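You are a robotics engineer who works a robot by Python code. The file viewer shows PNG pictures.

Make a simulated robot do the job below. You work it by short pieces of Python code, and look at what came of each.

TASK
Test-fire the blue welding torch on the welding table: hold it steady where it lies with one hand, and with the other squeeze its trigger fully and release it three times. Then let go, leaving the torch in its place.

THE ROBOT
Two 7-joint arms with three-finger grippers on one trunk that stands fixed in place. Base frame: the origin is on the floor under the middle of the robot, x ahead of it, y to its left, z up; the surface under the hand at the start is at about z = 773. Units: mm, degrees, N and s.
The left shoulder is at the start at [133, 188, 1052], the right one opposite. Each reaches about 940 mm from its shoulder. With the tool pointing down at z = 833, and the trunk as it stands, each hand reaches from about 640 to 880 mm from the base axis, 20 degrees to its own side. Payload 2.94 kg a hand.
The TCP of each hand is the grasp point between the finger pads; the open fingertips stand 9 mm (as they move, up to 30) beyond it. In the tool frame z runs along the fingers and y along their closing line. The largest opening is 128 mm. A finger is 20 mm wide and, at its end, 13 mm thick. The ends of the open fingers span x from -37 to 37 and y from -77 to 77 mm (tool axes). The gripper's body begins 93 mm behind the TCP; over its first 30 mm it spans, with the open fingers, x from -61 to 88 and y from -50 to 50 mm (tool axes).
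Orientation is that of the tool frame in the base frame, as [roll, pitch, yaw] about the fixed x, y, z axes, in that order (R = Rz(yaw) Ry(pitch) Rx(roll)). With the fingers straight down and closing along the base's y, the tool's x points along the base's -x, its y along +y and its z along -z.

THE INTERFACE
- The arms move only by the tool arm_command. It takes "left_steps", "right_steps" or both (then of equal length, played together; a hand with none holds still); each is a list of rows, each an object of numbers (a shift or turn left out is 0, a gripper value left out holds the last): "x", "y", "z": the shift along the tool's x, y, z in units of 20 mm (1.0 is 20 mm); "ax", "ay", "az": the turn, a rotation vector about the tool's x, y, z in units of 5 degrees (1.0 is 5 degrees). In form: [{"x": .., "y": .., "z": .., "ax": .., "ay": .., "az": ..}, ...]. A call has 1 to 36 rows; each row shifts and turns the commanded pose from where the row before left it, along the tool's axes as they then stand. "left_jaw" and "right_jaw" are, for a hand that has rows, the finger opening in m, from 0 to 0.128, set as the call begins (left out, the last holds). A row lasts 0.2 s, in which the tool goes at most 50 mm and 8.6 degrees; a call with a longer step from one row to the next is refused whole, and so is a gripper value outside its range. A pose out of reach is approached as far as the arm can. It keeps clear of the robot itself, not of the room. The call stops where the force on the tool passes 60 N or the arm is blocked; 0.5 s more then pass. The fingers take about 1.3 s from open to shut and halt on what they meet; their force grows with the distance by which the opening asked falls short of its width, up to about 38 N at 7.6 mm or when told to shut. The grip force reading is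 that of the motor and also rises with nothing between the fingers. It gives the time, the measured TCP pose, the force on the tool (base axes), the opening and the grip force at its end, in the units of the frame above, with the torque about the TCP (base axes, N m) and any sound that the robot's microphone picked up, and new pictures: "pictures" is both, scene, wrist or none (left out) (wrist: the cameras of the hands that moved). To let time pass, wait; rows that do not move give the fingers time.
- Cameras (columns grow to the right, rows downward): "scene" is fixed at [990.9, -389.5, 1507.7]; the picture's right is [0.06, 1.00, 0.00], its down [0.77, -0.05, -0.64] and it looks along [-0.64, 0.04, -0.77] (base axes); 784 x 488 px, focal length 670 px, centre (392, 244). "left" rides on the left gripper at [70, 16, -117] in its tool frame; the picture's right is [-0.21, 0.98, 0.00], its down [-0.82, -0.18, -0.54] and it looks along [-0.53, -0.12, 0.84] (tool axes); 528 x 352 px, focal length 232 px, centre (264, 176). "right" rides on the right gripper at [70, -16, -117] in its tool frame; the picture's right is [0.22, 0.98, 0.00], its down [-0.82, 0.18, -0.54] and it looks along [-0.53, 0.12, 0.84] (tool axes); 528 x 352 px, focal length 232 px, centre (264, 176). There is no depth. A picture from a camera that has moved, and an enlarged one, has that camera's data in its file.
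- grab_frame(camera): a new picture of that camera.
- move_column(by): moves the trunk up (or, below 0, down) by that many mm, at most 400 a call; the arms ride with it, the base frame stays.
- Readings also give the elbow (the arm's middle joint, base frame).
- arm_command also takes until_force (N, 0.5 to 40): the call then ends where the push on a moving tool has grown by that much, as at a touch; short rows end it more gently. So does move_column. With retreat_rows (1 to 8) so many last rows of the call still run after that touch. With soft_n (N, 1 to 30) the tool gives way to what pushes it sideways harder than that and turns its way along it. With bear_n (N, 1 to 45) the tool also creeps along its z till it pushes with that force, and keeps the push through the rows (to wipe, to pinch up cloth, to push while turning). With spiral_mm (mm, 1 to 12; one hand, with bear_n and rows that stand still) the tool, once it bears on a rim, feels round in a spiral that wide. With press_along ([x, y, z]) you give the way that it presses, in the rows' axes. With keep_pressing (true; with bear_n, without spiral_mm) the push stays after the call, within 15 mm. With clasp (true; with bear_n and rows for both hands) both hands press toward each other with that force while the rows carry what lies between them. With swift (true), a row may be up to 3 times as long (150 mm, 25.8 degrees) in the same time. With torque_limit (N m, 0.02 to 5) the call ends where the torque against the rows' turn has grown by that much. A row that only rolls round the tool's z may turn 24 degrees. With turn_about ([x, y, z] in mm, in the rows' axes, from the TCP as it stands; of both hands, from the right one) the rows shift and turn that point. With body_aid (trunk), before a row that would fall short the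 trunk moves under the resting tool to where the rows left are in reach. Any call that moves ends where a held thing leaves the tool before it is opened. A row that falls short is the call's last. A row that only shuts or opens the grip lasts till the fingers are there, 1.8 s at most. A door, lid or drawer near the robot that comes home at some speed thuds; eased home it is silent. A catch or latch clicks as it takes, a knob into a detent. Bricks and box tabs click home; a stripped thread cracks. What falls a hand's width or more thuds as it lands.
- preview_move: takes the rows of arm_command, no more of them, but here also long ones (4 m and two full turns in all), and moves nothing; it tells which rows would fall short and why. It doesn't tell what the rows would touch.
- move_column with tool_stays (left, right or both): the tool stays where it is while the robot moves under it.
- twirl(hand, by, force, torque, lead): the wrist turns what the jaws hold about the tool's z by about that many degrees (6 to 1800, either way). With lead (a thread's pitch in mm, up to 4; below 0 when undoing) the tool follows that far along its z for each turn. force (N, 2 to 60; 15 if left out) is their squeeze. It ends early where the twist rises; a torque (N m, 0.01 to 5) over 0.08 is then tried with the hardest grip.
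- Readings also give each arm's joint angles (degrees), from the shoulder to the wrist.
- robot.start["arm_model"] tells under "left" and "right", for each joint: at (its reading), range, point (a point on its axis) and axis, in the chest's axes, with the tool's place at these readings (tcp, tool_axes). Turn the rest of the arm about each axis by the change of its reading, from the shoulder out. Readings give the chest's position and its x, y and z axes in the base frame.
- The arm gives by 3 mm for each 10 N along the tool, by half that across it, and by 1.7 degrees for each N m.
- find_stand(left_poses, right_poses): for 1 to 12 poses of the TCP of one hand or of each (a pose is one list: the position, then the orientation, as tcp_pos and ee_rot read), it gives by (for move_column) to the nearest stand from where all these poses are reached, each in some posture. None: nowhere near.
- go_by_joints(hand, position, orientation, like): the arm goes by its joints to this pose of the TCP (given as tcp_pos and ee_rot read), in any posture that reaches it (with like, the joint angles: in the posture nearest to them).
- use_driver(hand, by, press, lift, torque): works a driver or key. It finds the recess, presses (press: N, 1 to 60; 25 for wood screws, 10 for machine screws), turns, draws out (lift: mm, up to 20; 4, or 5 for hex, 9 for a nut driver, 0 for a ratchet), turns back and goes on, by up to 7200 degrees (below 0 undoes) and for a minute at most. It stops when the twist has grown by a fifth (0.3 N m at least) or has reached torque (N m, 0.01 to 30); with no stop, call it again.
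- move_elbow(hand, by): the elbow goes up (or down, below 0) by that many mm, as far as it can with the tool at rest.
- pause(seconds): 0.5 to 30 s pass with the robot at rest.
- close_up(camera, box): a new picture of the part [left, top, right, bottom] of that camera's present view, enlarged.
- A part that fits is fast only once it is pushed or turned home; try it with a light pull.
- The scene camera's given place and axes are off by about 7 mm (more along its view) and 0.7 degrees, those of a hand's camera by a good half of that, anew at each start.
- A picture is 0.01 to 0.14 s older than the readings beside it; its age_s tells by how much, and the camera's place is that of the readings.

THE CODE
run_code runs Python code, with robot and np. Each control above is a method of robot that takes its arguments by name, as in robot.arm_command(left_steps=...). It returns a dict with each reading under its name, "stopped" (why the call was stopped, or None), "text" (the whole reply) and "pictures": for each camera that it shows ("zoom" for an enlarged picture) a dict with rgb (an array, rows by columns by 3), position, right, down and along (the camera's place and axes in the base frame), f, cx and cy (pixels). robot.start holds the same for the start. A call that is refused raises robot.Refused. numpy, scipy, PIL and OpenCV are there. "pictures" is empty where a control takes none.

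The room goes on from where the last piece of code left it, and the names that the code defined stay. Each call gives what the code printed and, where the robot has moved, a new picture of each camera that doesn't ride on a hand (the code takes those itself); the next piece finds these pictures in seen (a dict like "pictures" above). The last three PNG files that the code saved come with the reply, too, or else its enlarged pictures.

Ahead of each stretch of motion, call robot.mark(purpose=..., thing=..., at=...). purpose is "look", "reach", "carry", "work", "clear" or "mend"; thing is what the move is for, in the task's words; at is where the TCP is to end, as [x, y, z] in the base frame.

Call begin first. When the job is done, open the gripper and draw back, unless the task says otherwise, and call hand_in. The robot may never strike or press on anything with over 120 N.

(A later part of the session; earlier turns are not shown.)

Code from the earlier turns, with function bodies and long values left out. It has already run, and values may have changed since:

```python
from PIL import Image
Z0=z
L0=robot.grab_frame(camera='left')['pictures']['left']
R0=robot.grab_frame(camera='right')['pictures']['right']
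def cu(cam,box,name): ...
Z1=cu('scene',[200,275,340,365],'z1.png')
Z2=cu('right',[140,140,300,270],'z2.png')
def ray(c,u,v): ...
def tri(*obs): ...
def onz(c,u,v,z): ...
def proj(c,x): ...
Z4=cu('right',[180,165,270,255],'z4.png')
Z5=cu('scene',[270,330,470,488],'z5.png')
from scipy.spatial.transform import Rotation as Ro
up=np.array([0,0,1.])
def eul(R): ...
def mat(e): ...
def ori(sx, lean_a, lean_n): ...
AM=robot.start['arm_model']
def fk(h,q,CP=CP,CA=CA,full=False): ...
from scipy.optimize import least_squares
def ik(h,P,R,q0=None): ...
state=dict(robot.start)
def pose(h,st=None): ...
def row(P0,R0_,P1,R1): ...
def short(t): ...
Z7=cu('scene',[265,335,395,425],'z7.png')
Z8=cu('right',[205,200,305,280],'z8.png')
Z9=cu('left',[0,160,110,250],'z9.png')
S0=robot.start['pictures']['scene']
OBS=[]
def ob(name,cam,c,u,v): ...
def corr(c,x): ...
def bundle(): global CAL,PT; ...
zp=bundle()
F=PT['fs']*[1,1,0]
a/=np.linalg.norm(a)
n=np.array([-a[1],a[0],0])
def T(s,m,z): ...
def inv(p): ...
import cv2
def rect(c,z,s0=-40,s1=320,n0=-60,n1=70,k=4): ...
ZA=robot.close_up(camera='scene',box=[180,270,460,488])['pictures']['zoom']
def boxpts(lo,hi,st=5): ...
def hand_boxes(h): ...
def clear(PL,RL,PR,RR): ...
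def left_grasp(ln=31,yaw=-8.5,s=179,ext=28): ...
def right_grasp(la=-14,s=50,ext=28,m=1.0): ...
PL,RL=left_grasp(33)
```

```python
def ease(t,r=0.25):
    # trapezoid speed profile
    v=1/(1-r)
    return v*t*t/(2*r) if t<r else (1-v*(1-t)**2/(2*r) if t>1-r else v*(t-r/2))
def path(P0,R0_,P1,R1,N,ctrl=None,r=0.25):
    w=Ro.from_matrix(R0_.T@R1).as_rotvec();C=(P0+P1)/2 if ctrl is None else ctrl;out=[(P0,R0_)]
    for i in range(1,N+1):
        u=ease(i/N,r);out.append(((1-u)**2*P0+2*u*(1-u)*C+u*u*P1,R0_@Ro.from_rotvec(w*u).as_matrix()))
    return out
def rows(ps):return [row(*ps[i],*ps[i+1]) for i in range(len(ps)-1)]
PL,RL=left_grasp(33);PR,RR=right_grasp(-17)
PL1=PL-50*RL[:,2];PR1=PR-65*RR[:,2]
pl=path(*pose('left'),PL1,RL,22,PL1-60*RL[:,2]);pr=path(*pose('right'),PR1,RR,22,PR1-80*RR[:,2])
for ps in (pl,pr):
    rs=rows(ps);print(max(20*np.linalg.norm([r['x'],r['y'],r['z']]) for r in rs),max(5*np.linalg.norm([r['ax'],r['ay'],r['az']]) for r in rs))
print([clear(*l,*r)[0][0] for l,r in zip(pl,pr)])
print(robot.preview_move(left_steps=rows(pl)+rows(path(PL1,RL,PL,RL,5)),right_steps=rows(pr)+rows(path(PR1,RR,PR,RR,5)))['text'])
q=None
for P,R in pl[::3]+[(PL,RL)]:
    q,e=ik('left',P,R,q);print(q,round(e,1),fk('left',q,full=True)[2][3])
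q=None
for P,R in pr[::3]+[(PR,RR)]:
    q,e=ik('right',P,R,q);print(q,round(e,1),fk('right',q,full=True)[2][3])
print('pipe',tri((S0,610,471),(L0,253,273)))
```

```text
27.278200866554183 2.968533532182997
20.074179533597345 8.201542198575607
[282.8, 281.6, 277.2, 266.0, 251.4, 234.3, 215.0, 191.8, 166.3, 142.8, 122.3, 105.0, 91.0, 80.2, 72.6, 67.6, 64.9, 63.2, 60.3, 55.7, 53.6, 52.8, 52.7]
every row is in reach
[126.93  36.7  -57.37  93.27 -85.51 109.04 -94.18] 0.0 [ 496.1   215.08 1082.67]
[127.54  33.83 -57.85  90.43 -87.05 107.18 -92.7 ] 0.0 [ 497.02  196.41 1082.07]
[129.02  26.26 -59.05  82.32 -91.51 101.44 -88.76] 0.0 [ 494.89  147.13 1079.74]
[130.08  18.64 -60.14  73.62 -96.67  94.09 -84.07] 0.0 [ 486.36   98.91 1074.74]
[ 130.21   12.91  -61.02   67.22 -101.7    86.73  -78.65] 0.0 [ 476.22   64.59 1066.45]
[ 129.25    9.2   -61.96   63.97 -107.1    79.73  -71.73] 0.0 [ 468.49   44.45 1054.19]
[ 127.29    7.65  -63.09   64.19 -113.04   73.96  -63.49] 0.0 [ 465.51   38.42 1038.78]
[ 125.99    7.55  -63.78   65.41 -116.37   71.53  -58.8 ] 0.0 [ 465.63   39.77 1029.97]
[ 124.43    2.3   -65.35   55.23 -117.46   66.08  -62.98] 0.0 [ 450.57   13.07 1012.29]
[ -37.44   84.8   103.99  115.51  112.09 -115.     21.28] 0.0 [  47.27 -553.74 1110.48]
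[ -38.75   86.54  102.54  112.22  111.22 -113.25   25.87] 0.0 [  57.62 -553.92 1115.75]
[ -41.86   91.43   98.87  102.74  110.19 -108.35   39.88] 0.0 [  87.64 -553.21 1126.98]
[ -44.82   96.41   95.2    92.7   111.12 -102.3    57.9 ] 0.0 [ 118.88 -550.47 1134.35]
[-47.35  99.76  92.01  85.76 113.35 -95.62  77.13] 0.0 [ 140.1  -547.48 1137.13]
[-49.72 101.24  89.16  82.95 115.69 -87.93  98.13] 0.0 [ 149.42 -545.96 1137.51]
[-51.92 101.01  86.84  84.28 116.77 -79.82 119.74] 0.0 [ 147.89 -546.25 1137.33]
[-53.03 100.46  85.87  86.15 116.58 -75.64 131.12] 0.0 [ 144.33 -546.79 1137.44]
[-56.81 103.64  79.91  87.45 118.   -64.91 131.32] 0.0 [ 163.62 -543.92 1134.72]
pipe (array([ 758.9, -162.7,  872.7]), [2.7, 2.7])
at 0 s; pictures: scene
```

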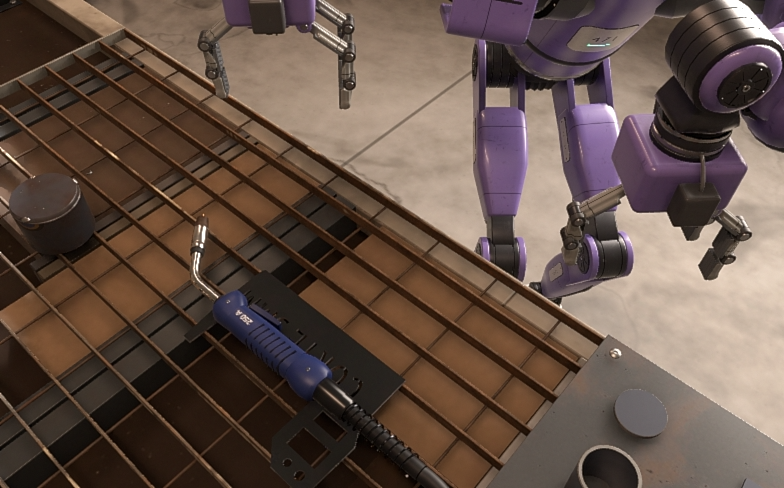

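```python
def cmd(**k):
    global state
    r=robot.arm_command(**k);state.update({x:r[x] for x in r if x!='pictures'});return r
robot.mark(purpose='reach',thing='blue welding torch',at=[float(v) for v in PL])
r=cmd(left_steps=rows(pl),right_steps=rows(pr),left_jaw=0.046,right_jaw=0.064,pictures='wrist')
print(r['text']);print(PL1,PR1)
L1=robot.grab_frame(camera='left')['pictures']['left'];R1=robot.grab_frame(camera='right')['pictures']['right']
def sv(c,nm,k=2):
    im=Image.fromarray(c['rgb']);im.resize((im.width*k,im.height*k),Image.LANCZOS).save(nm)
sv(L1,'l1.png');sv(R1,'r1.png')
```

```text
time: 1.8
left_tcp_pos: [561.6, -172.1, 949.3]
left_ee_rot: [-175.3, 1.3, -174.7]
left_force: [-0.6, 0.2, 0.4]
left_wrist_torque: [0.0, 0.0, -0.01]
left_gripper_width: 45.7
left_finger_force: 0.0
left_joint angles: [128.7, 28.6, -58.7, 84.8, -89.8, 103.6, -90.0]
left_elbow: [496.5, 161.0, 1082.4]
right_tcp_pos: [384.9, -492.9, 1008.2]
right_ee_rot: [177.5, -1.8, 160.4]
right_force: [0.0, -0.1, -0.3]
right_wrist_torque: [0.0, -0.01, -0.02]
right_gripper_width: 64.3
right_finger_force: 0.0
right_joint angles: [-43.9, 89.7, 102.0, 105.8, 111.0, -109.0, 34.7]
right_elbow: [74.8, -552.3, 1128.1]
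left joints allow a turn about the tool's z of: [80.0, -260.0]
right joints allow a turn about the tool's z of: [140.0, -200.0]
trunk travel left (down, up): [-247.0, 300.0]
chest position: [83.2, 0.9, 1048.1]
chest axes: [[0.7973, -0.0001, -0.6036], [0.0, 1.0, -0.0002], [0.6036, 0.0002, 0.7973]]
stops so far: 1
stopped in row 7 (left hand): the arm was blocked (arm near the robot's body); the commanded pose is now the measured one
[ 611.4  -390.2   882.26] [ 528.42 -533.22  899.52]
at 2 s; pictures: scene, l1.png, r1.png
```

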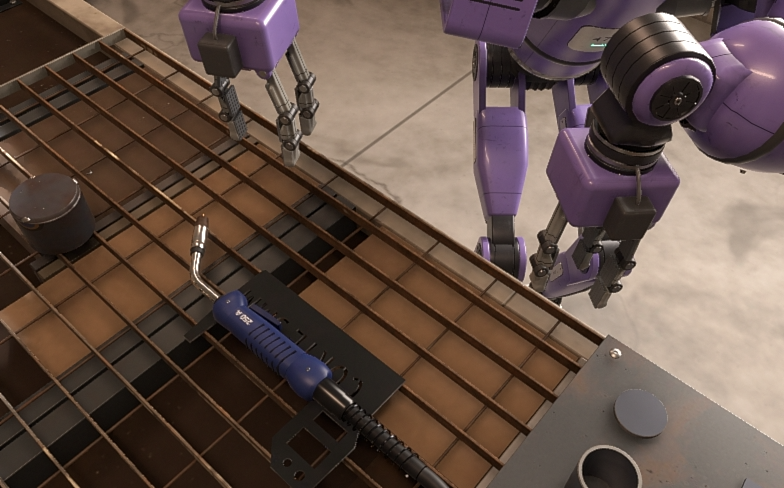

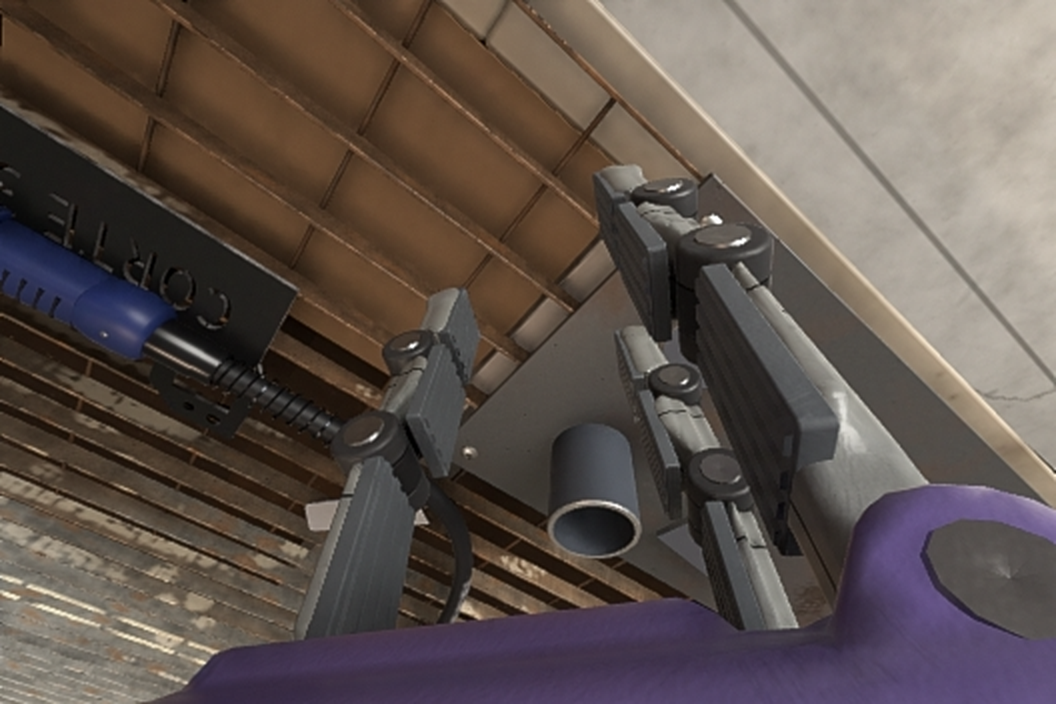

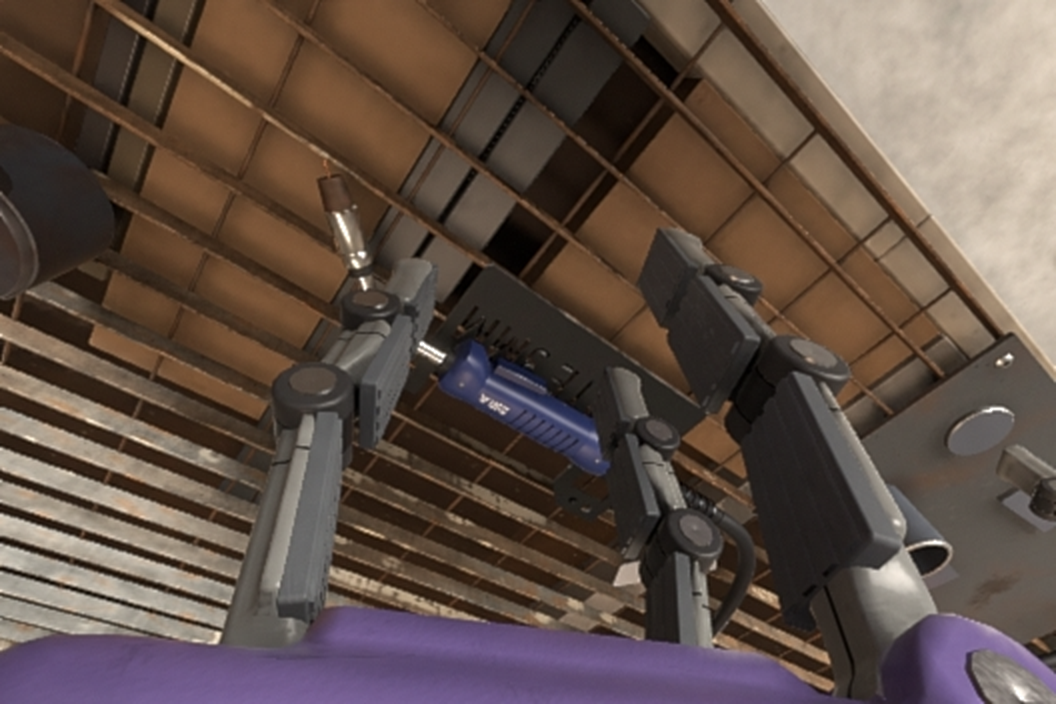

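```python
S1=seen['scene']
pl=path(*pose('left'),PL1,RL,19,PL1-60*RL[:,2]);pr=path(*pose('right'),PR1,RR,19,PR1-80*RR[:,2])
print(robot.preview_move(left_steps=rows(pl),right_steps=rows(pr)))
print(robot.preview_move(left_steps=rows(pl))['text'])
print(robot.preview_move(left_steps=[row(*pose('left'),PL,RL)])['text'])
print(robot.preview_move(right_steps=rows(pr))['text'])
ZB=cu('scene',[430,0,784,220],'zb.png')
ZC=cu('scene',[490,200,670,315],'zc.png')
ZD=cu('scene',[180,60,360,175],'zd.png')
```

```text
{'stopped': None, 'text': 'every row is in reach', 'every row is in reach': '', 'pictures': {}}
every row is in reach
every row is in reach
every row is in reach
zb.png {'position': array([ 990.9, -389.5, 1507.7]), 'right': array([0.06, 1.  , 0.  ]), 'down': array([ 0.77, -0.05, -0.64]), 'along': array([-0.64,  0.04, -0.77]), 'f': 1484.7, 'cx': -84.2, 'cy': 540.4, 'age_s': 0.08} (488, 784, 3)
zc.png {'position': array([ 990.9, -389.5, 1507.7]), 'right': array([0.06, 1.  , 0.  ]), 'down': array([ 0.77, -0.05, -0.64]), 'along': array([-0.64,  0.04, -0.77]), 'f': 2844.8, 'cx': -405.8, 'cy': 186.7, 'age_s': 0.08} (488, 784, 3)
zd.png {'position': array([ 990.9, -389.5, 1507.7]), 'right': array([0.06, 1.  , 0.  ]), 'down': array([ 0.77, -0.05, -0.64]), 'along': array([-0.64,  0.04, -0.77]), 'f': 2844.8, 'cx': 909.7, 'cy': 780.8, 'age_s': 0.08} (488, 784, 3)
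at 2 s; pictures: scene, zb.png, zc.png, zd.png
```

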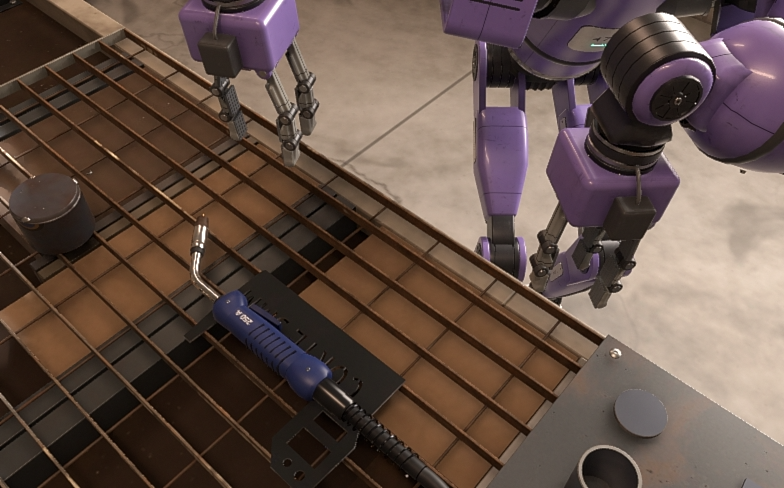

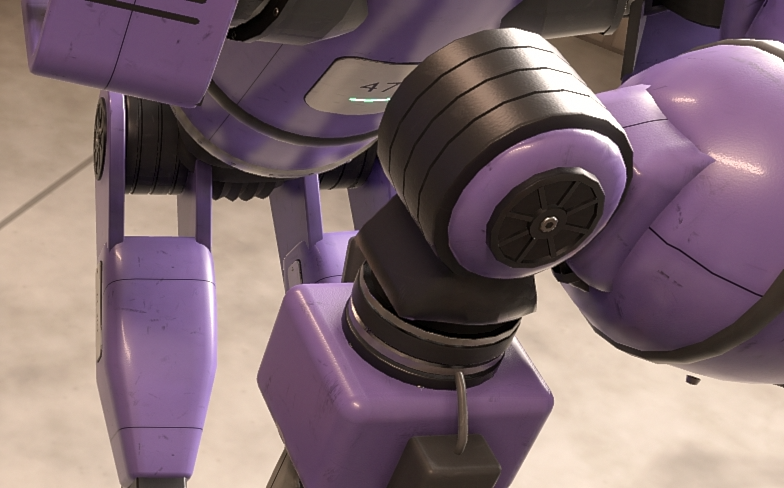

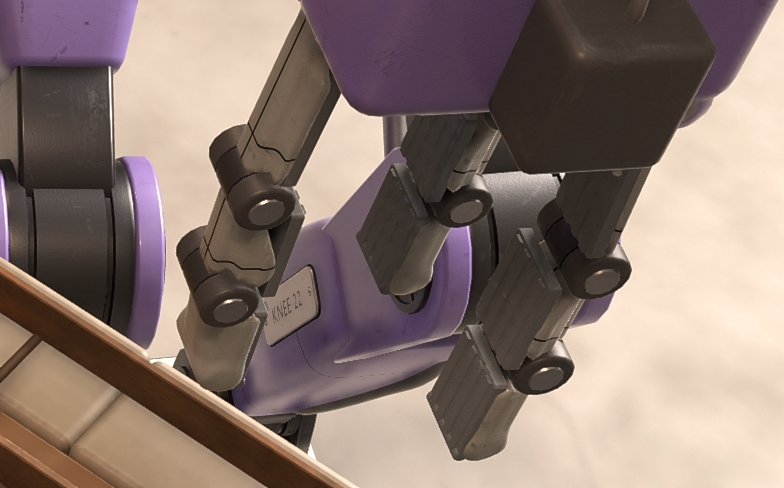

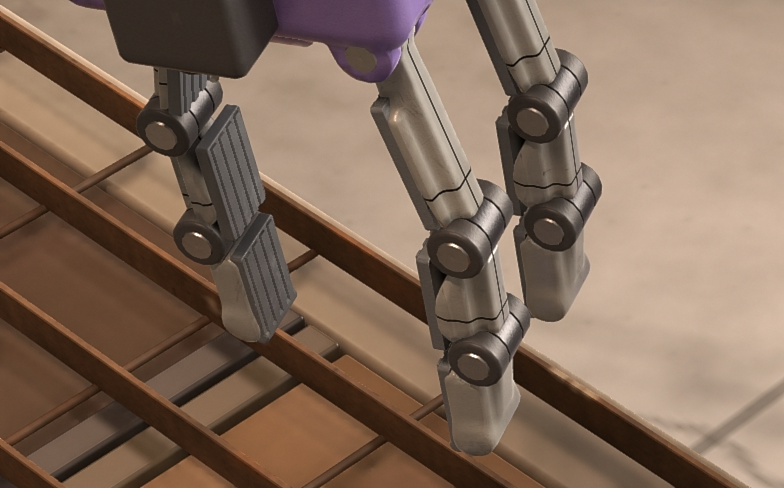

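```python
ST1=dict(state)
pl=path(*pose('left'),PL1,RL,28,PL1-70*RL[:,2],r=0.2);pr=path(*pose('right'),PR1,RR,28,PR1-70*RR[:,2],r=0.2)
print(min(clear(*l,*r)[0][0] for l,r in zip(pl,pr)))
t=robot.preview_move(left_steps=rows(pl),right_steps=rows(pr))['text'];print(t)
if 'fall short' not in t:
    robot.mark(purpose='reach',thing='blue welding torch',at=[float(v) for v in PL])
    r=cmd(left_steps=rows(pl),right_steps=rows(pr))
    print(r['text']);print(PL1,PR1)
    L2=robot.grab_frame(camera='left')['pictures']['left'];R2=robot.grab_frame(camera='right')['pictures']['right']
    sv(L2,'l2.png');sv(R2,'r2.png')
```

```text
52.7
every row is in reach
time: 3.7
left_tcp_pos: [568.4, -220.0, 945.4]
left_ee_rot: [-171.7, 1.7, -170.4]
left_force: [0.5, 0.1, -0.4]
left_wrist_torque: [0.01, -0.02, 0.01]
left_gripper_width: 45.7
left_finger_force: 0.0
left_joint angles: [129.1, 22.9, -57.7, 79.1, -94.0, 100.8, -86.8]
left_elbow: [493.1, 124.7, 1074.4]
right_tcp_pos: [417.4, -506.9, 996.9]
right_ee_rot: [176.0, -3.9, 145.1]
right_force: [0.5, 0.3, 0.4]
right_wrist_torque: [0.0, -0.02, 0.01]
right_gripper_width: 64.3
right_finger_force: 0.0
right_joint angles: [-45.0, 93.4, 99.1, 98.7, 110.8, -106.2, 46.1]
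right_elbow: [100.8, -552.7, 1130.2]
left joints allow a turn about the tool's z of: [10.0, -260.0]
right joints allow a turn about the tool's z of: [120.0, -220.0]
trunk travel left (down, up): [-247.0, 301.0]
chest position: [83.7, -0.7, 1046.5]
chest axes: [[0.7968, -0.0001, -0.6042], [0.0, 1.0, -0.0001], [0.6042, 0.0001, 0.7968]]
stops so far: 2
stopped in row 8 (left hand): the arm was blocked (arm near the robot's body); the commanded pose is now the measured one
[ 611.4  -390.2   882.26] [ 528.42 -533.22  899.52]
at 4 s; pictures: scene, l2.png, r2.png
```

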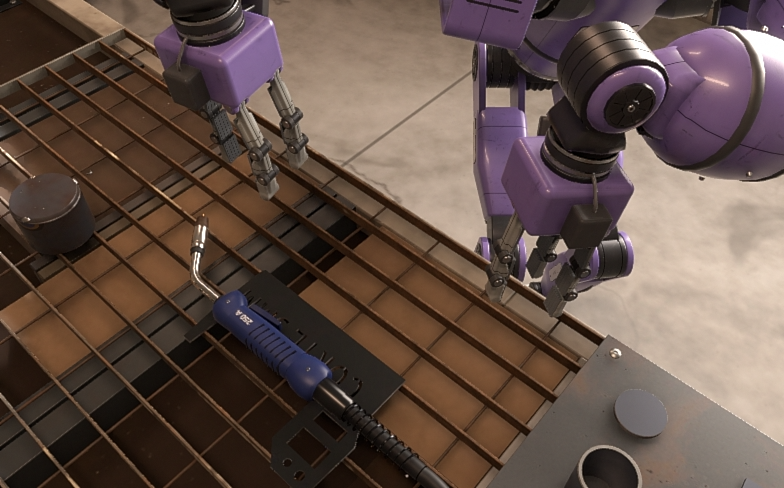

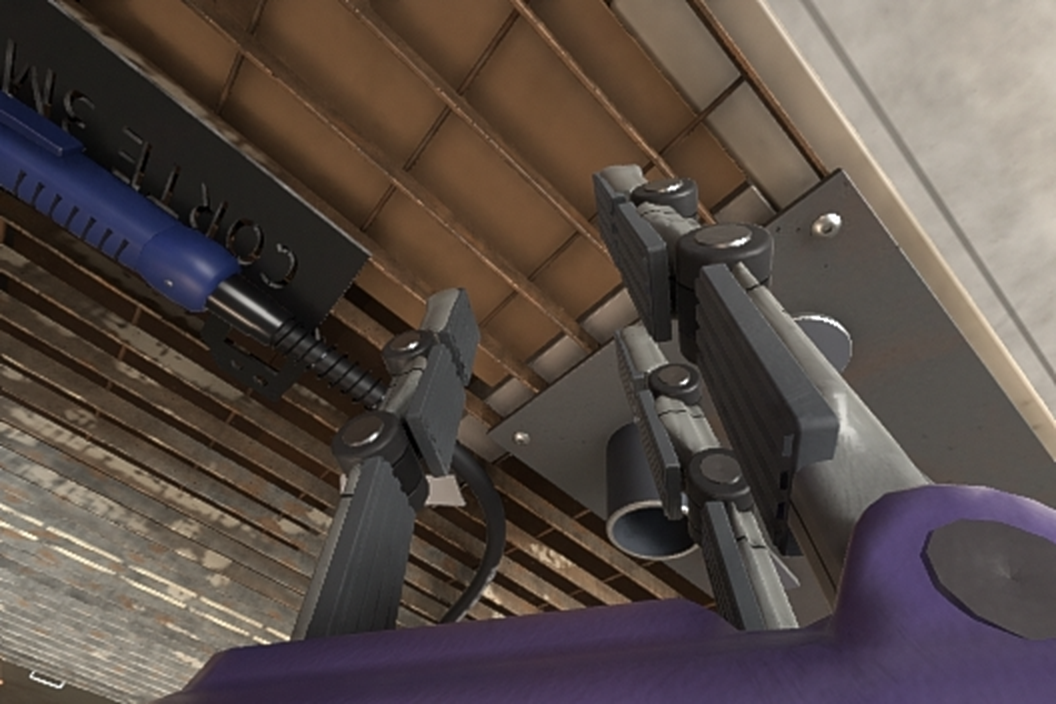

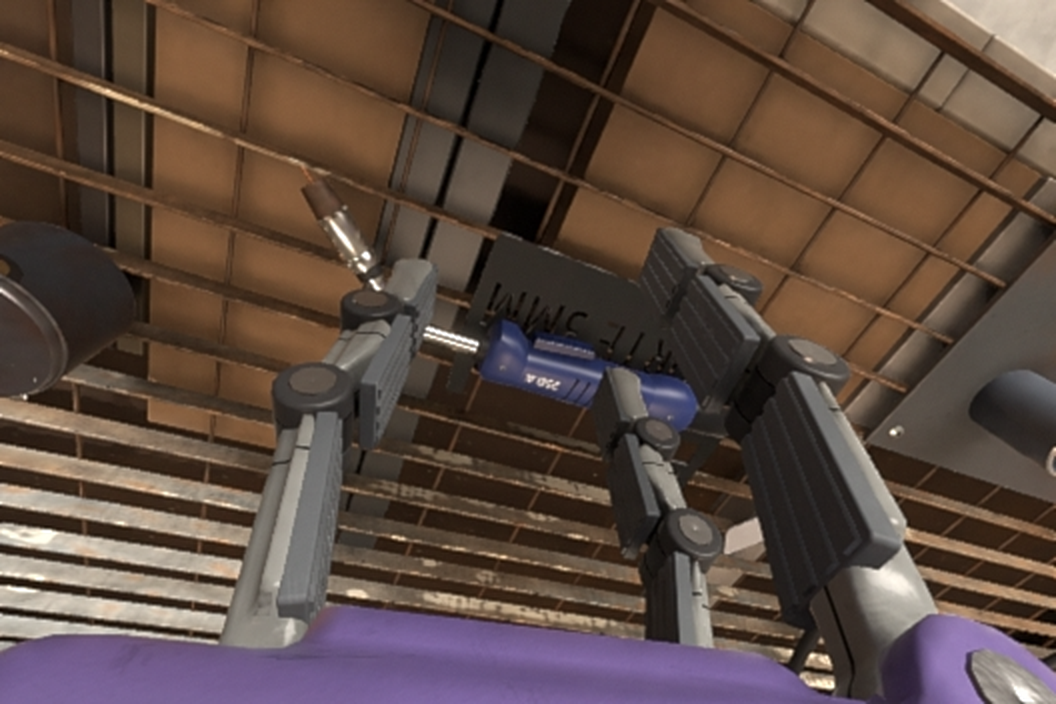

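```python
ST2=dict(state);S2=seen['scene']
P,R=pose('left')
for d in (5,10,20,40,80,120,160):
    print(d,robot.preview_move(left_steps=[row(P,R,P+[0,-d,0],R)])['text'][:150], ik('left',P+[0,-d,0],R,state['left_joint angles'])[0])
for az in (2,4,8,14):
    print('az',az,robot.preview_move(left_steps=[dict(az=az)])['text'][:150])
def ik_el(h,P,R,ez,q0):
    rg=np.array(AM[h]['range']);q0=np.clip(q0,rg[:,0]+.1,rg[:,1]-.1)
    def f(q):
        p,r,pts=fk(h,q,full=True);return np.r_[p-P,200*Ro.from_matrix(R.T@r).as_rotvec(),0.1*(pts[3,2]-ez)]
    s=least_squares(f,q0,bounds=(rg[:,0],rg[:,1]));return s.x,np.linalg.norm(s.fun[:6]),fk(h,s.x,full=True)[2][3]
for nm,(P_,R_) in dict(now=(P,R),pre=(PL1,RL),grasp=(PL,RL)).items():
    for ez in (1160,1120,1080,1040,1000,960,920):
        q,e,el=ik_el('left',P_,R_,ez,state['left_joint angles']);print(nm,q,round(e,1),el)
```

```text
5 every row is in reach [129.16  22.09 -57.92  78.04 -94.27 100.36 -87.09]
10 every row is in reach [129.47  21.36 -58.05  77.09 -94.4  100.22 -87.26]
20 every row is in reach [130.09  19.89 -58.31  75.12 -94.64  99.91 -87.63]
40 every row is in reach [131.4   16.89 -58.78  70.92 -95.1   99.27 -88.55]
80 every row is in reach [134.27  10.5  -59.54  61.21 -95.86  97.83 -91.21]
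120 left hand would fall short: row 1 (row 1: the arm would meet the robot's body; short by 41.0 mm and 0.0 degrees; the last pose is in reach with the tr [137.82   3.18 -59.97  48.75 -96.31  96.12 -95.46]
160 left hand would fall short: row 1 (row 1: the arm would meet the robot's body; short by 81.0 mm and 0.0 degrees; no clear posture reaches the last pos [ 143.44   -7.02  -59.74   28.82  -96.1    93.8  -103.73]
az 2 every row is in reach
az 4 every row is in reach
az 8 every row is in reach
az 14 every row is in reach
now [142.71  28.47 -79.93  79.3  -75.66  83.82 -88.4 ] 0.0 [ 479.67  140.75 1160.  ]
now [135.99  26.55 -69.45  79.19 -84.23  91.51 -87.05] 0.0 [ 488.66  137.73 1120.  ]
now [129.73  23.38 -59.26  79.01 -92.84  99.34 -86.86] 0.0 [ 492.22  128.37 1080.  ]
now [ 123.87   18.89  -49.     78.78 -102.25  107.5   -87.99] 0.0 [ 489.86  112.17 1040.  ]
now [ 119.03   13.66  -39.59   78.58 -112.03  115.    -90.49] 0.1 [ 481.84   91.33 1005.22]
now [ 118.83   13.63  -39.41   78.77 -112.22  115.    -90.51] 0.8 [ 481.74   91.56 1003.99]
now [ 118.64   13.61  -39.23   78.95 -112.42  115.    -90.53] 1.5 [ 481.63   91.78 1002.76]
pre [ 148.94   10.77 -101.2    65.7   -80.38   45.36  -53.95] 0.0 [ 445.3    29.76 1160.  ]
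pre [141.29  11.5  -88.97  65.76 -93.16  54.06 -53.3 ] 0.0 [ 460.71   40.87 1120.  ]
pre [ 134.27   10.63  -77.73   65.7  -103.78   61.98  -54.7 ] 0.0 [ 467.58   44.54 1080.  ]
pre [ 127.62    8.39  -66.77   65.57 -113.87   69.44  -57.5 ] 0.0 [ 467.06   41.78 1040.  ]
pre [ 121.18    4.68  -55.49   65.36 -124.52   76.65  -61.73] 0.0 [ 458.78   32.31 1000.  ]
pre [ 114.73   -1.04  -42.88   65.07 -137.16   83.76  -67.98] 0.0 [440.35  14.13 960.  ]
pre [ 107.75  -11.16  -25.35   64.68 -156.22   90.97  -78.99] 0.0 [401.26 -21.6  920.  ]
grasp [ 153.94    0.57 -121.05   55.1   -53.12   33.58  -66.44] 0.0 [ 411.03  -25.19 1160.  ]
grasp [ 144.46    4.5  -102.61   55.36  -79.04   43.92  -59.09] 0.0 [ 439.39    0.35 1120.  ]
grasp [136.55   5.27 -88.08  55.42 -95.09  52.78 -58.47] 0.0 [ 451.71   12.1  1080.  ]
grasp [ 129.28    4.13  -74.66   55.35 -108.46   60.81  -60.48] 0.0 [ 454.13   15.33 1040.  ]
grasp [ 122.3     1.2   -61.1    55.16 -121.57   68.36  -64.39] 0.0 [ 447.52   10.81 1000.  ]
grasp [ 115.34   -4.01  -45.86   54.87 -136.58   75.66  -70.65] 0.0 [429.76  -3.23 960.  ]
grasp [ 107.72  -14.71  -22.87   54.43 -160.1    82.98  -82.74] 0.0 [387.55 -37.91 920.  ]
at 4 s; pictures: scene
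```

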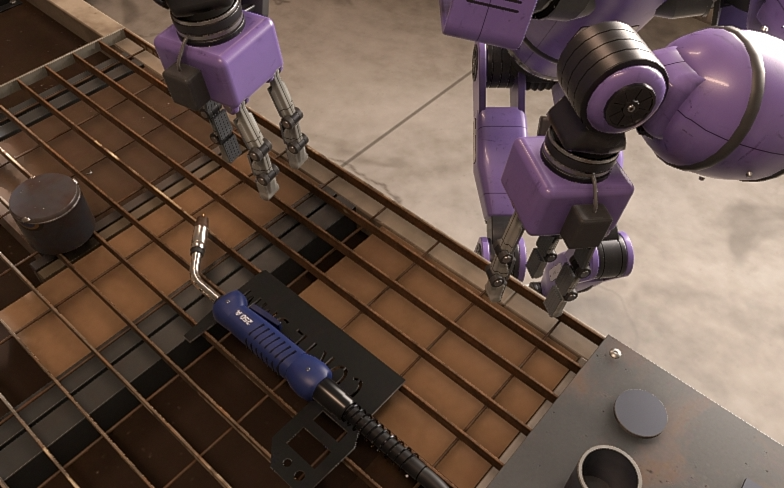

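```python
PL1=PL-55*RL[:,2]
q0=np.array(state['left_joint angles']);q1,e,el=ik_el('left',PL1,RL,945,q0);print(q1,e,el)
tr=[fk('left',q0+(q1-q0)*u) for u in np.linspace(0,1,9)]
for P,R in tr:print(P,eul(R),clear(P,R,*pose('right'))[0])
if min(P[2] for P,R in tr)>875:
    robot.mark(purpose='reach',thing='blue welding torch',at=[float(v) for v in PL])
    try:
        r=robot.go_by_joints(hand='left',position=[float(v) for v in PL1],orientation=[float(v) for v in eul(RL)],like=[float(v) for v in q1])
        state.update({x:r[x] for x in r if x!='pictures'});print(r['text'])
        L3=robot.grab_frame(camera='left')['pictures']['left'];sv(L3,'l3.png')
    except robot.Refused as ex:print('refused',ex)
```

```text
[ 112.19   -3.87  -36.98   65.81 -143.09   87.26  -71.07] 2.1892744188470443e-13 [430.03   4.86 945.  ]
[ 567.7  -219.12  948.13] [-171.83    1.83 -170.4 ] (190.3, 'fing', 'fing')
[ 575.42 -245.73  940.43] [-168.23    3.14 -167.55] (174.2, 'fing', 'fing')
[ 582.34 -271.09  933.22] [-164.62    3.94 -164.45] (159.1, 'fing', 'fing')
[ 588.56 -294.95  926.27] [-161.07    4.24 -161.15] (141.7, 'cam', 'fing')
[ 594.14 -317.17  919.31] [-157.68    4.07 -157.7 ] (123.0, 'cam', 'fing')
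[ 599.11 -337.62  912.09] [-154.52    3.5  -154.14] (107.0, 'cam', 'fing')
[ 603.42 -356.24  904.35] [-151.66    2.58 -150.53] (92.2, 'cam', 'fing')
[ 607.02 -373.02  895.86] [-149.14    1.39 -146.91] (78.4, 'cam', 'fing')
[ 609.77 -388.01  886.45] [-147.      0.   -143.29] (65.5, 'cam', 'fing')
time: 5.2
left_tcp_pos: [611.0, -387.5, 887.0]
left_ee_rot: [-147.2, 0.1, -143.2]
left_force: [-0.1, -0.3, 0.4]
left_wrist_torque: [0.02, 0.02, -0.01]
left_gripper_width: 45.7
left_finger_force: 0.1
left_joint angles: [113.8, -2.2, -39.8, 65.9, -139.9, 86.2, -69.3]
left_elbow: [437.2, 9.0, 950.5]
right_tcp_pos: [417.5, -507.1, 996.5]
right_ee_rot: [175.8, -3.9, 145.0]
right_force: [0.9, 0.2, 0.9]
right_wrist_torque: [-0.02, -0.02, 0.01]
right_gripper_width: 64.3
right_finger_force: 0.1
right_joint angles: [-45.0, 93.4, 99.1, 98.7, 110.8, -106.2, 46.1]
right_elbow: [100.8, -552.7, 1130.2]
trunk travel left (down, up): [-247.0, 301.0]
chest position: [83.9, -0.9, 1046.4]
chest axes: [[0.7966, 0.0001, -0.6044], [0.0, 1.0, 0.0001], [0.6044, 0.0, 0.7966]]
stops so far: 2
at 5 s; pictures: scene, l3.png
```

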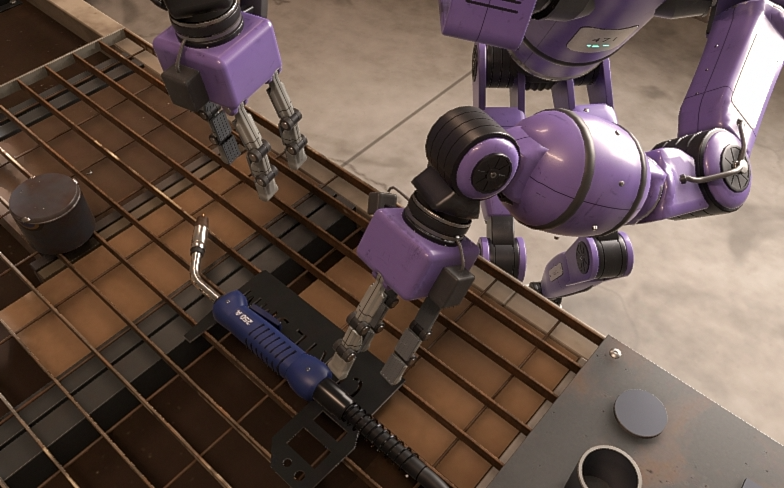

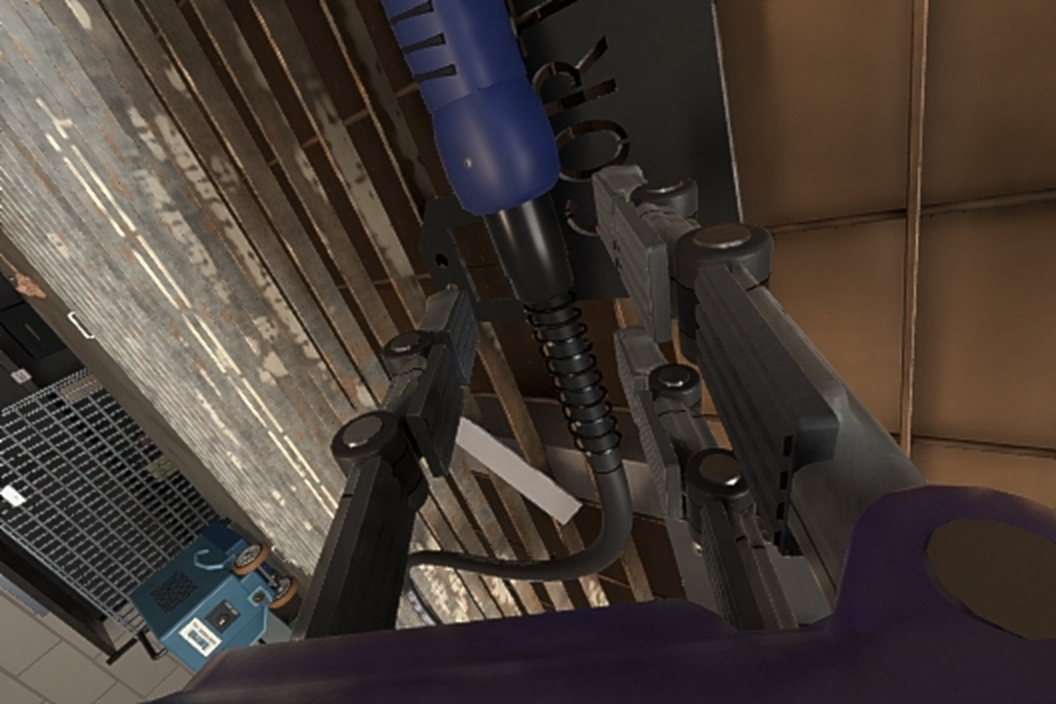

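```python
ST3=dict(state);S3=seen['scene']
ZE=cu('left',[200,10,350,130],'ze.png');sv(ZE,'ze.png')
ZF=cu('left',[190,75,360,205],'zf.png');sv(ZF,'zf.png')
ZG=cu('scene',[295,320,425,410],'zg.png')
for nm in ('rs','PR','Ph1'):print(nm,2*proj(corr(ZE,CAL['l']),PT[nm]))
```

```text
ze.png {'position': array([ 508. , -367.5,  976.1]), 'right': array([-0.32,  0.79, -0.53]), 'down': array([0.57, 0.6 , 0.55]), 'along': array([ 0.76, -0.13, -0.64]), 'f': 680.3, 'cx': 231.7, 'cy': 486.9, 'age_s': 0.035} (352, 528, 3)
zf.png {'position': array([ 508. , -367.5,  976.1]), 'right': array([-0.32,  0.79, -0.53]), 'down': array([0.57, 0.6 , 0.55]), 'along': array([ 0.76, -0.13, -0.64]), 'f': 627.9, 'cx': 234.2, 'cy': 273.5, 'age_s': 0.035} (352, 528, 3)
zg.png {'position': array([ 990.9, -389.5, 1507.7]), 'right': array([0.06, 1.  , 0.  ]), 'down': array([ 0.77, -0.05, -0.64]), 'along': array([-0.64,  0.04, -0.77]), 'f': 3635.0, 'cx': 565.5, 'cy': -412.1, 'age_s': 0.065} (488, 784, 3)
rs [256.46 420.25]
PR [686.64 215.63]
Ph1 [190.7  701.13]
at 5 s; pictures: ze.png, zf.png, zg.png
```

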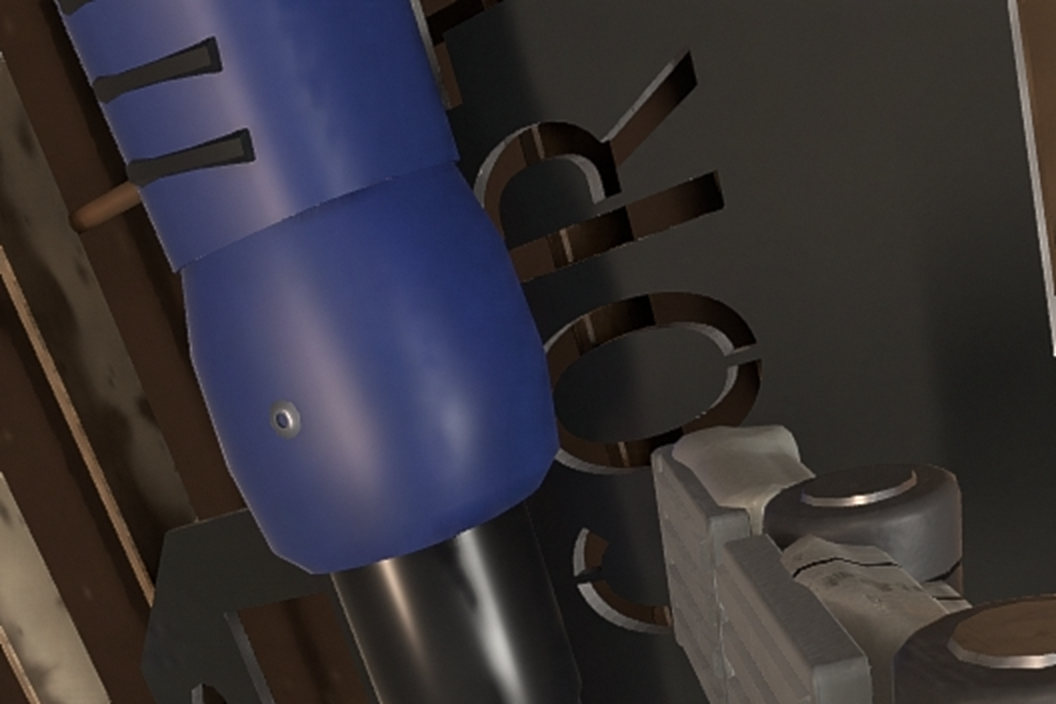

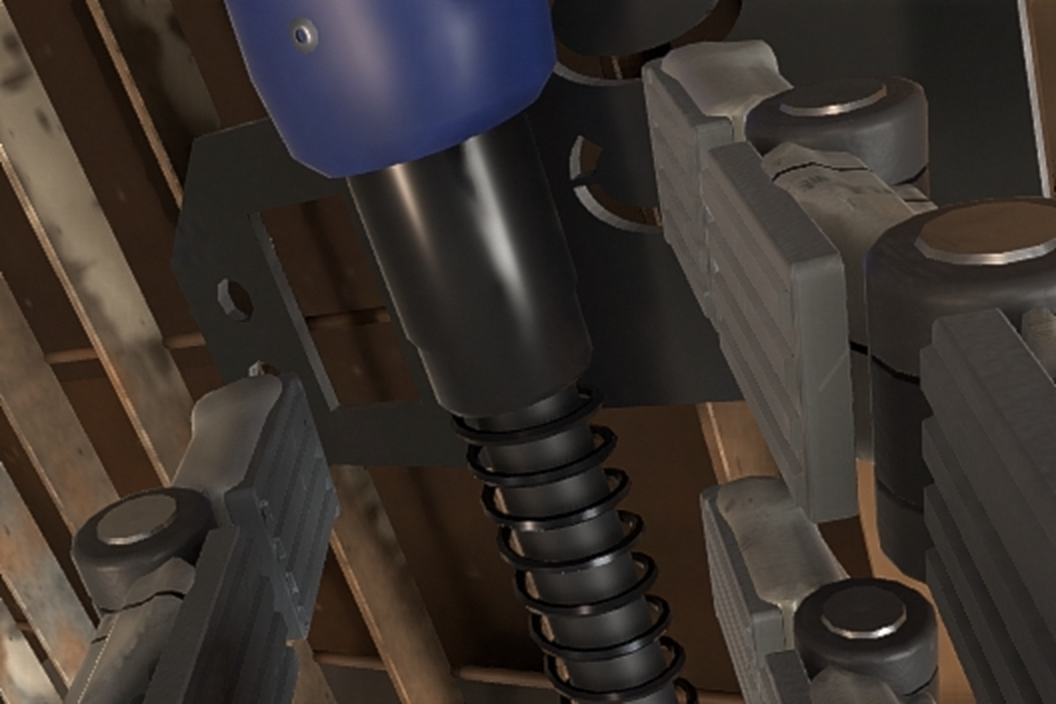

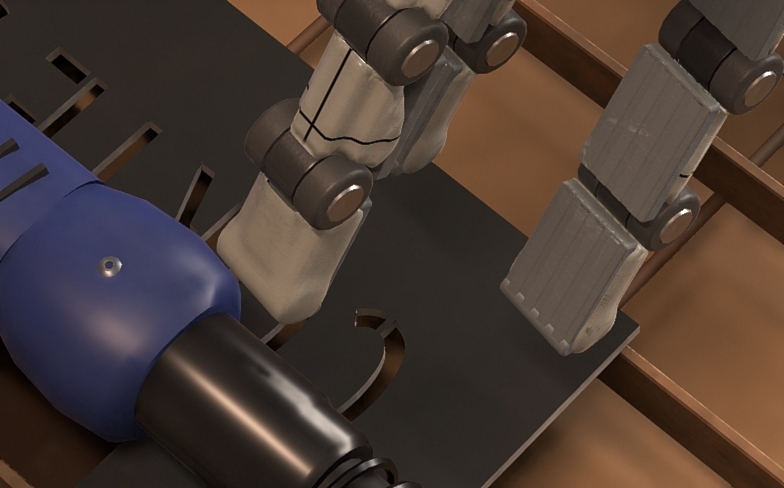

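```python
ob('rs','l',ZE,285/2,419/2);ob('PR','l',ZE,724/2,208/2);ob('Ph1','l',ZF,234/2,299/2)
ob('rs','l',L1,104/2,335/2);ob('rs','l',L2,170/2,283/2);ob('bolt','l',L2,825/2,226/2);ob('Pc1','l',L1,297/2,291/2);ob('Pc1','l',L2,369/2,257/2)
ob('bolt','r',R1,1003/2,361/2)
FO=[]
def fo(h,st,cam,c,fing,side,u,v):FO.append((h,pose(h,st),st[h+'_gripper_width'],cam,{k:c[k] for k in c if k!='rgb'},fing,side,u,v))
fo('left',ST3,'s',ZG,-1,1,501,287);fo('left',ST3,'s',ZG,-1,-1,564,356)
fo('left',ST1,'s',ZC,-1,1,427,395);fo('left',ST1,'s',ZC,-1,-1,458,461);fo('left',ST1,'s',ZC,1,1,357,232);fo('left',ST1,'s',ZC,1,-1,385,296)
fo('left',ST3,'l',ZF,-1,1,701/2,493/2);fo('left',ST3,'l',ZF,1,1,644/2,65/2);fo('left',ST3,'l',ZF,0,1,299/2,377/2);fo('left',ST3,'l',ZF,0,-1,340/2,500/2)
fo('right',ST1,'s',ZD,0,-1,266,343);fo('right',ST1,'s',ZD,0,1,297,295)
fo('right',ST1,'r',R1,0,1,437/2,265/2);fo('right',ST1,'r',R1,1,1,657/2,230/2);fo('right',ST1,'r',R1,1,-1,638/2,278/2);fo('right',ST1,'r',R1,-1,1,608/2,370/2);fo('right',ST1,'r',R1,-1,-1,594/2,405/2)
def bundle2():
    global CAL,PT,G
    names=sorted({o[0] for o in OBS});X0=[tri(*[(o[2],o[3],o[4]) for o in OBS if o[0]==nm])[0] for nm in names]
    sg=np.r_[[4,4,6,.45,.45,.45],[2.3,2.3,3.3,.25,.25,.25]*2];ci={'s':0,'l':6,'r':12}
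    g0=np.array([28,27,27,9.7,0.]);gs=np.array([5,5,1,.5,1.5])
    def f(x):
        r=list(x[:18]/sg);g=x[19:24];P=x[24:].reshape(-1,3)
        for nm,cam,c,u,v in OBS:
            p=P[names.index(nm)];dist=np.linalg.norm(p-c['position']);s=np.hypot(1.0,0.6*c['f']/dist)
            r+=list((proj(corr(c,x[ci[cam]:ci[cam]+6]),p)-[u,v])/s)
        for h,(Pp,Rr),w,cam,c,fi,si,u,v in FO:
            p=Pp+Rr@[fi*g[2]+si*g[3],(w/2+g[4])*(1 if fi else -1),g[0] if h=='left' else g[1]]
            dist=np.linalg.norm(p-c['position']);s=np.hypot(1.0,0.6*c['f']/dist)
            r+=list((proj(corr(c,x[ci[cam]:ci[cam]+6]),p)-[u,v])/s)
        for i,nm in enumerate(names):
            if nm[0]=='P':r.append((P[i,2]-x[18])/0.4)
        return np.r_[r,(g-g0)/gs]
    s=least_squares(f,np.r_[np.zeros(18),798,g0,np.ravel(X0)],loss='soft_l1',f_scale=2);x=s.x;sd=np.sqrt(np.diag(np.linalg.inv(s.jac.T@s.jac)))
    CAL={k:x[i:i+6] for k,i in ci.items()};PT=dict(zip(names,x[24:].reshape(-1,3)));G=x[19:24]
    print('cost',s.cost,'plate z',x[18],sd[18],'G',G,sd[19:24]);print(CAL)
    for i,nm in enumerate(names):print(nm,PT[nm],sd[24+3*i:27+3*i])
    res=s.fun[18:18+2*(len(OBS)+len(FO))].reshape(-1,2)
    for o,r in zip(OBS+FO,res):
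        if np.abs(r).max()>2:print('  big',o[0],o[-2:],r)
    return x[18]
zp=bundle2()
```

```text
cost 33.867439974362874 plate z 800.9923309398605 1.2361669355856306 G [30.17 26.92 27.13  9.89  0.94] [1.28 1.28 0.28 0.21 0.31]
{'s': array([ 3.35,  1.9 ,  9.01,  0.26,  0.09, -0.37]), 'l': array([-5.46, -0.66,  3.2 ,  0.2 ,  0.15, -0.41]), 'r': array([ 0.62, -4.22, -0.04, -0.44, -0.3 , -0.07])}
PR [ 573.06 -426.25  800.86] [0.55 0.67 1.25]
PT [ 552.33 -447.54  800.89] [0.76 0.73 1.28]
Pc1 [ 606.32 -344.87  801.01] [0.61 0.63 1.27]
Pc3 [ 530.99 -610.82  800.96] [0.86 1.1  1.28]
Ph1 [ 698.18 -478.11  801.12] [0.7  0.79 1.25]
Ph2 [ 712.74 -464.75  801.11] [0.73 0.82 1.27]
bolt [585.24 -89.63 804.44] [0.89 1.06 2.11]
fs [ 510.23 -552.99  838.76] [0.74 0.84 1.39]
rs [ 607.69 -454.66  839.52] [0.55 0.68 1.15]
  big right (304.0, 185.0) [-0.42 -2.02]
at 5 s; pictures: none, as the robot has not moved
```

```python
F=PT['fs']*[1,1,0];a=(PT['rs']-PT['fs'])*[1,1,0];print(np.linalg.norm(a));a/=np.linalg.norm(a);n=np.array([-a[1],a[0],0])
# fit cross-sections from silhouette rays
def sil(cam,c,u,v):
    p,d=ray(corr(c,CAL[cam]),u,v);p=inv(p);d=np.array([d@a,d@n,d[2]]);nn=np.array([-d[2],d[1]]);nn/=np.linalg.norm(nn)
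    c0=np.array([0,zp+19]);t=((c0-p[1:])@d[1:])/(d[1:]@d[1:]);h=(p[1:]-c0)@nn
    if h<0:nn=-nn;h=-h
    return round(p[0]+t*d[0],1),round(np.degrees(np.arctan2(nn[1],nn[0])),1),round(h,1)
print('sleeve L',[sil('l',ZF,u/2,v/2) for u,v in[(347,180),(407,335),(440,403),(527,118),(577,290),(592,355)]])
print('sleeve S',[sil('s',Z7,u,v) for u,v in[(405,243),(485,315),(520,346),(320,362),(395,425)]])
print('sleeve R',[sil('r',Z8,u/2,v/2) for u,v in[(552,338),(600,388),(462,430),(520,482)]])
print('ball L',[sil('l',ZE,u/2,v/2) for u,v in[(190,355),(228,470),(272,550),(505,245),(544,345),(557,452)]])
print('ball S',[sil('s',Z7,u,v) for u,v in[(305,117),(360,153),(402,200),(176,281),(222,331),(268,358)]])
print('handle L',[sil('l',ZE,u/2,v/2) for u,v in[(75,50),(165,245),(415,10),(455,145)]])
print('handle S',[sil('s',Z7,u,v) for u,v in[(160,12),(250,88),(140,230)]],[sil('s',Z1,u,v) for u,v in[(165,300),(245,365),(480,335),(570,413)]])
print('handle R',[sil('r',Z8,u/2,v/2) for u,v in[(350,90),(420,165),(50,63),(115,128)]])
print('cable L',[sil('l',ZF,u/2,v/2) for u,v in[(500,505),(545,660),(607,478),(655,648)]])
print('cable S',[sil('s',Z5,u,v) for u,v in[(565,419),(536,465)]])
```

```text
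138.44697594768533
sleeve L [(np.float64(160.9), np.float64(136.9), np.float64(15.0)), (np.float64(187.2), np.float64(136.9), np.float64(14.9)), (np.float64(200.2), np.float64(137.3), np.float64(13.8)), (np.float64(161.6), np.float64(-34.7), np.float64(14.2)), (np.float64(189.8), np.float64(-34.9), np.float64(13.7)), (np.float64(201.3), np.float64(-35.1), np.float64(12.9))]
sleeve S [(np.float64(162.1), np.float64(19.1), np.float64(14.2)), (np.float64(185.8), np.float64(19.1), np.float64(13.5)), (np.float64(195.9), np.float64(19.1), np.float64(13.2)), (np.float64(164.4), np.float64(-163.2), np.float64(15.0)), (np.float64(185.8), np.float64(-163.2), np.float64(14.7))]
sleeve R [(np.float64(168.2), np.float64(-32.8), np.float64(14.2)), (np.float64(188.5), np.float64(-32.8), np.float64(14.2)), (np.float64(167.4), np.float64(142.9), np.float64(14.5)), (np.float64(190.0), np.float64(143.0), np.float64(13.8))]
ball L [(np.float64(128.0), np.float64(134.9), np.float64(22.1)), (np.float64(142.8), np.float64(134.6), np.float64(23.1)), (np.float64(154.6), np.float64(135.0), np.float64(21.5)), (np.float64(129.5), np.float64(-32.6), np.float64(21.6)), (np.float64(142.3), np.float64(-32.3), np.float64(22.8)), (np.float64(155.7), np.float64(-33.0), np.float64(20.5))]
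ball S [(np.float64(126.3), np.float64(19.7), np.float64(21.0)), (np.float64(141.4), np.float64(19.8), np.float64(22.5)), (np.float64(155.5), np.float64(19.7), np.float64(20.6)), (np.float64(128.0), np.float64(-163.7), np.float64(21.8)), (np.float64(143.3), np.float64(-163.9), np.float64(23.3)), (np.float64(155.1), np.float64(-163.7), np.float64(21.2))]
handle L [(np.float64(93.0), np.float64(135.1), np.float64(21.3)), (np.float64(115.3), np.float64(135.5), np.float64(19.8)), (np.float64(102.1), np.float64(-33.3), np.float64(19.1)), (np.float64(116.9), np.float64(-33.3), np.float64(19.1))]
handle S [(np.float64(83.6), np.float64(19.5), np.float64(18.4)), (np.float64(111.9), np.float64(19.5), np.float64(18.3)), (np.float64(113.9), np.float64(-163.5), np.float64(18.8))] [(np.float64(16.9), np.float64(-163.6), np.float64(19.9)), (np.float64(43.2), np.float64(-163.5), np.float64(19.1)), (np.float64(82.3), np.float64(19.5), np.float64(18.1)), (np.float64(110.9), np.float64(19.4), np.float64(17.6))]
handle R [(np.float64(84.1), np.float64(-32.1), np.float64(19.4)), (np.float64(109.6), np.float64(-32.1), np.float64(19.3)), (np.float64(32.3), np.float64(142.2), np.float64(19.3)), (np.float64(52.2), np.float64(142.2), np.float64(19.6))]
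cable L [(np.float64(221.9), np.float64(138.3), np.float64(10.3)), (np.float64(255.1), np.float64(137.6), np.float64(12.5)), (np.float64(223.8), np.float64(-36.2), np.float64(9.0)), (np.float64(260.6), np.float64(-36.6), np.float64(7.7))]
cable S [(np.float64(303.3), np.float64(18.7), np.float64(8.5)), (np.float64(304.9), np.float64(-162.7), np.float64(9.0))]
at 5 s; pictures: none, as the robot has not moved
```

```python
zc=zp+19
RL=Ro.from_euler('z',-9.2,degrees=True).as_matrix()@ori(-1,0,33)
def Lp(d,y=0.5,s=177.5):return T(s,0,zc)+RL[:,1]*y-RL[:,2]*(30-d)
PL=Lp(2);PLa=Lp(-1.5,-0.5)
RR=ori(1,-17,0)
def Rp(d,m=1.0,s=50):return T(s,m,zc)-RR[:,2]*(29.5-d)
PR=Rp(9);PR1=Rp(-50,2)
pl=path(*pose('left'),PLa,RL,18);pr=path(*pose('right'),PR1,RR,18,PR1-60*RR[:,2])
rs=rows(pr);print(max(5*np.linalg.norm([r['ax'],r['ay'],r['az']]) for r in rs))
cl=[clear(*l,*r)[0][0] for l,r in zip(pl,pr)];print(cl,clear(PL,RL,PR,RR))
t=robot.preview_move(left_steps=rows(pl)+[row(PLa,RL,PL,RL)],right_steps=rows(pr)+[dict(x=0)])['text'];print(t)
if 'fall short' not in t and min(cl)>20:
    robot.mark(purpose='reach',thing='blue welding torch',at=[float(v) for v in PL])
    r=cmd(left_steps=rows(pl),right_steps=rows(pr))
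    print(r['text']);print(PLa,eul(RL),PR1,eul(RR))
    L4=robot.grab_frame(camera='left')['pictures']['left'];R4=robot.grab_frame(camera='right')['pictures']['right']
    sv(L4,'l4.png');sv(R4,'r4.png')
```

```text
7.383660860401584
[66.4, 66.0, 64.6, 61.0, 53.6, 43.3, 41.5, 48.9, 59.5, 62.1, 56.8, 54.2, 54.0, 55.4, 49.5, 42.5, 38.1, 35.7, 34.9] [(17.9, 'body', 'cam'), (32.0, 'fing', 'cam'), (33.0, 'cam', 'body')]
every row is in reach
time: 9.3
left_tcp_pos: [624.7, -413.7, 846.5]
left_ee_rot: [-146.6, -0.3, -143.9]
left_force: [-0.3, 0.2, 0.1]
left_wrist_torque: [-0.01, 0.01, 0.0]
left_gripper_width: 45.7
left_finger_force: 0.1
left_joint angles: [114.0, -5.4, -41.7, 56.0, -140.2, 78.0, -72.4]
left_elbow: [427.6, -4.7, 952.1]
right_tcp_pos: [527.8, -532.8, 895.9]
right_ee_rot: [179.9, -16.9, 45.3]
right_force: [0.1, -0.8, -0.4]
right_wrist_torque: [0.03, -0.02, 0.02]
right_gripper_width: 64.3
right_finger_force: 0.0
right_joint angles: [-48.5, 100.0, 82.0, 87.1, 115.6, -75.9, 132.5]
right_elbow: [142.5, -551.1, 1132.6]
left joints allow a turn about the tool's z of: [60.0, -20.0]
right joints allow a turn about the tool's z of: [40.0, -300.0]
trunk travel left (down, up): [-247.0, 301.0]
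chest position: [83.8, -0.9, 1046.4]
chest axes: [[0.7967, 0.0, -0.6044], [0.0, 1.0, 0.0001], [0.6044, 0.0, 0.7967]]
stops so far: 2
[ 625.33 -413.39  846.68] [-147.      0.   -143.95] [ 527.64 -532.58  896.02] [180.   -17.    45.25]
at 9 s; pictures: scene, l4.png, r4.png
```

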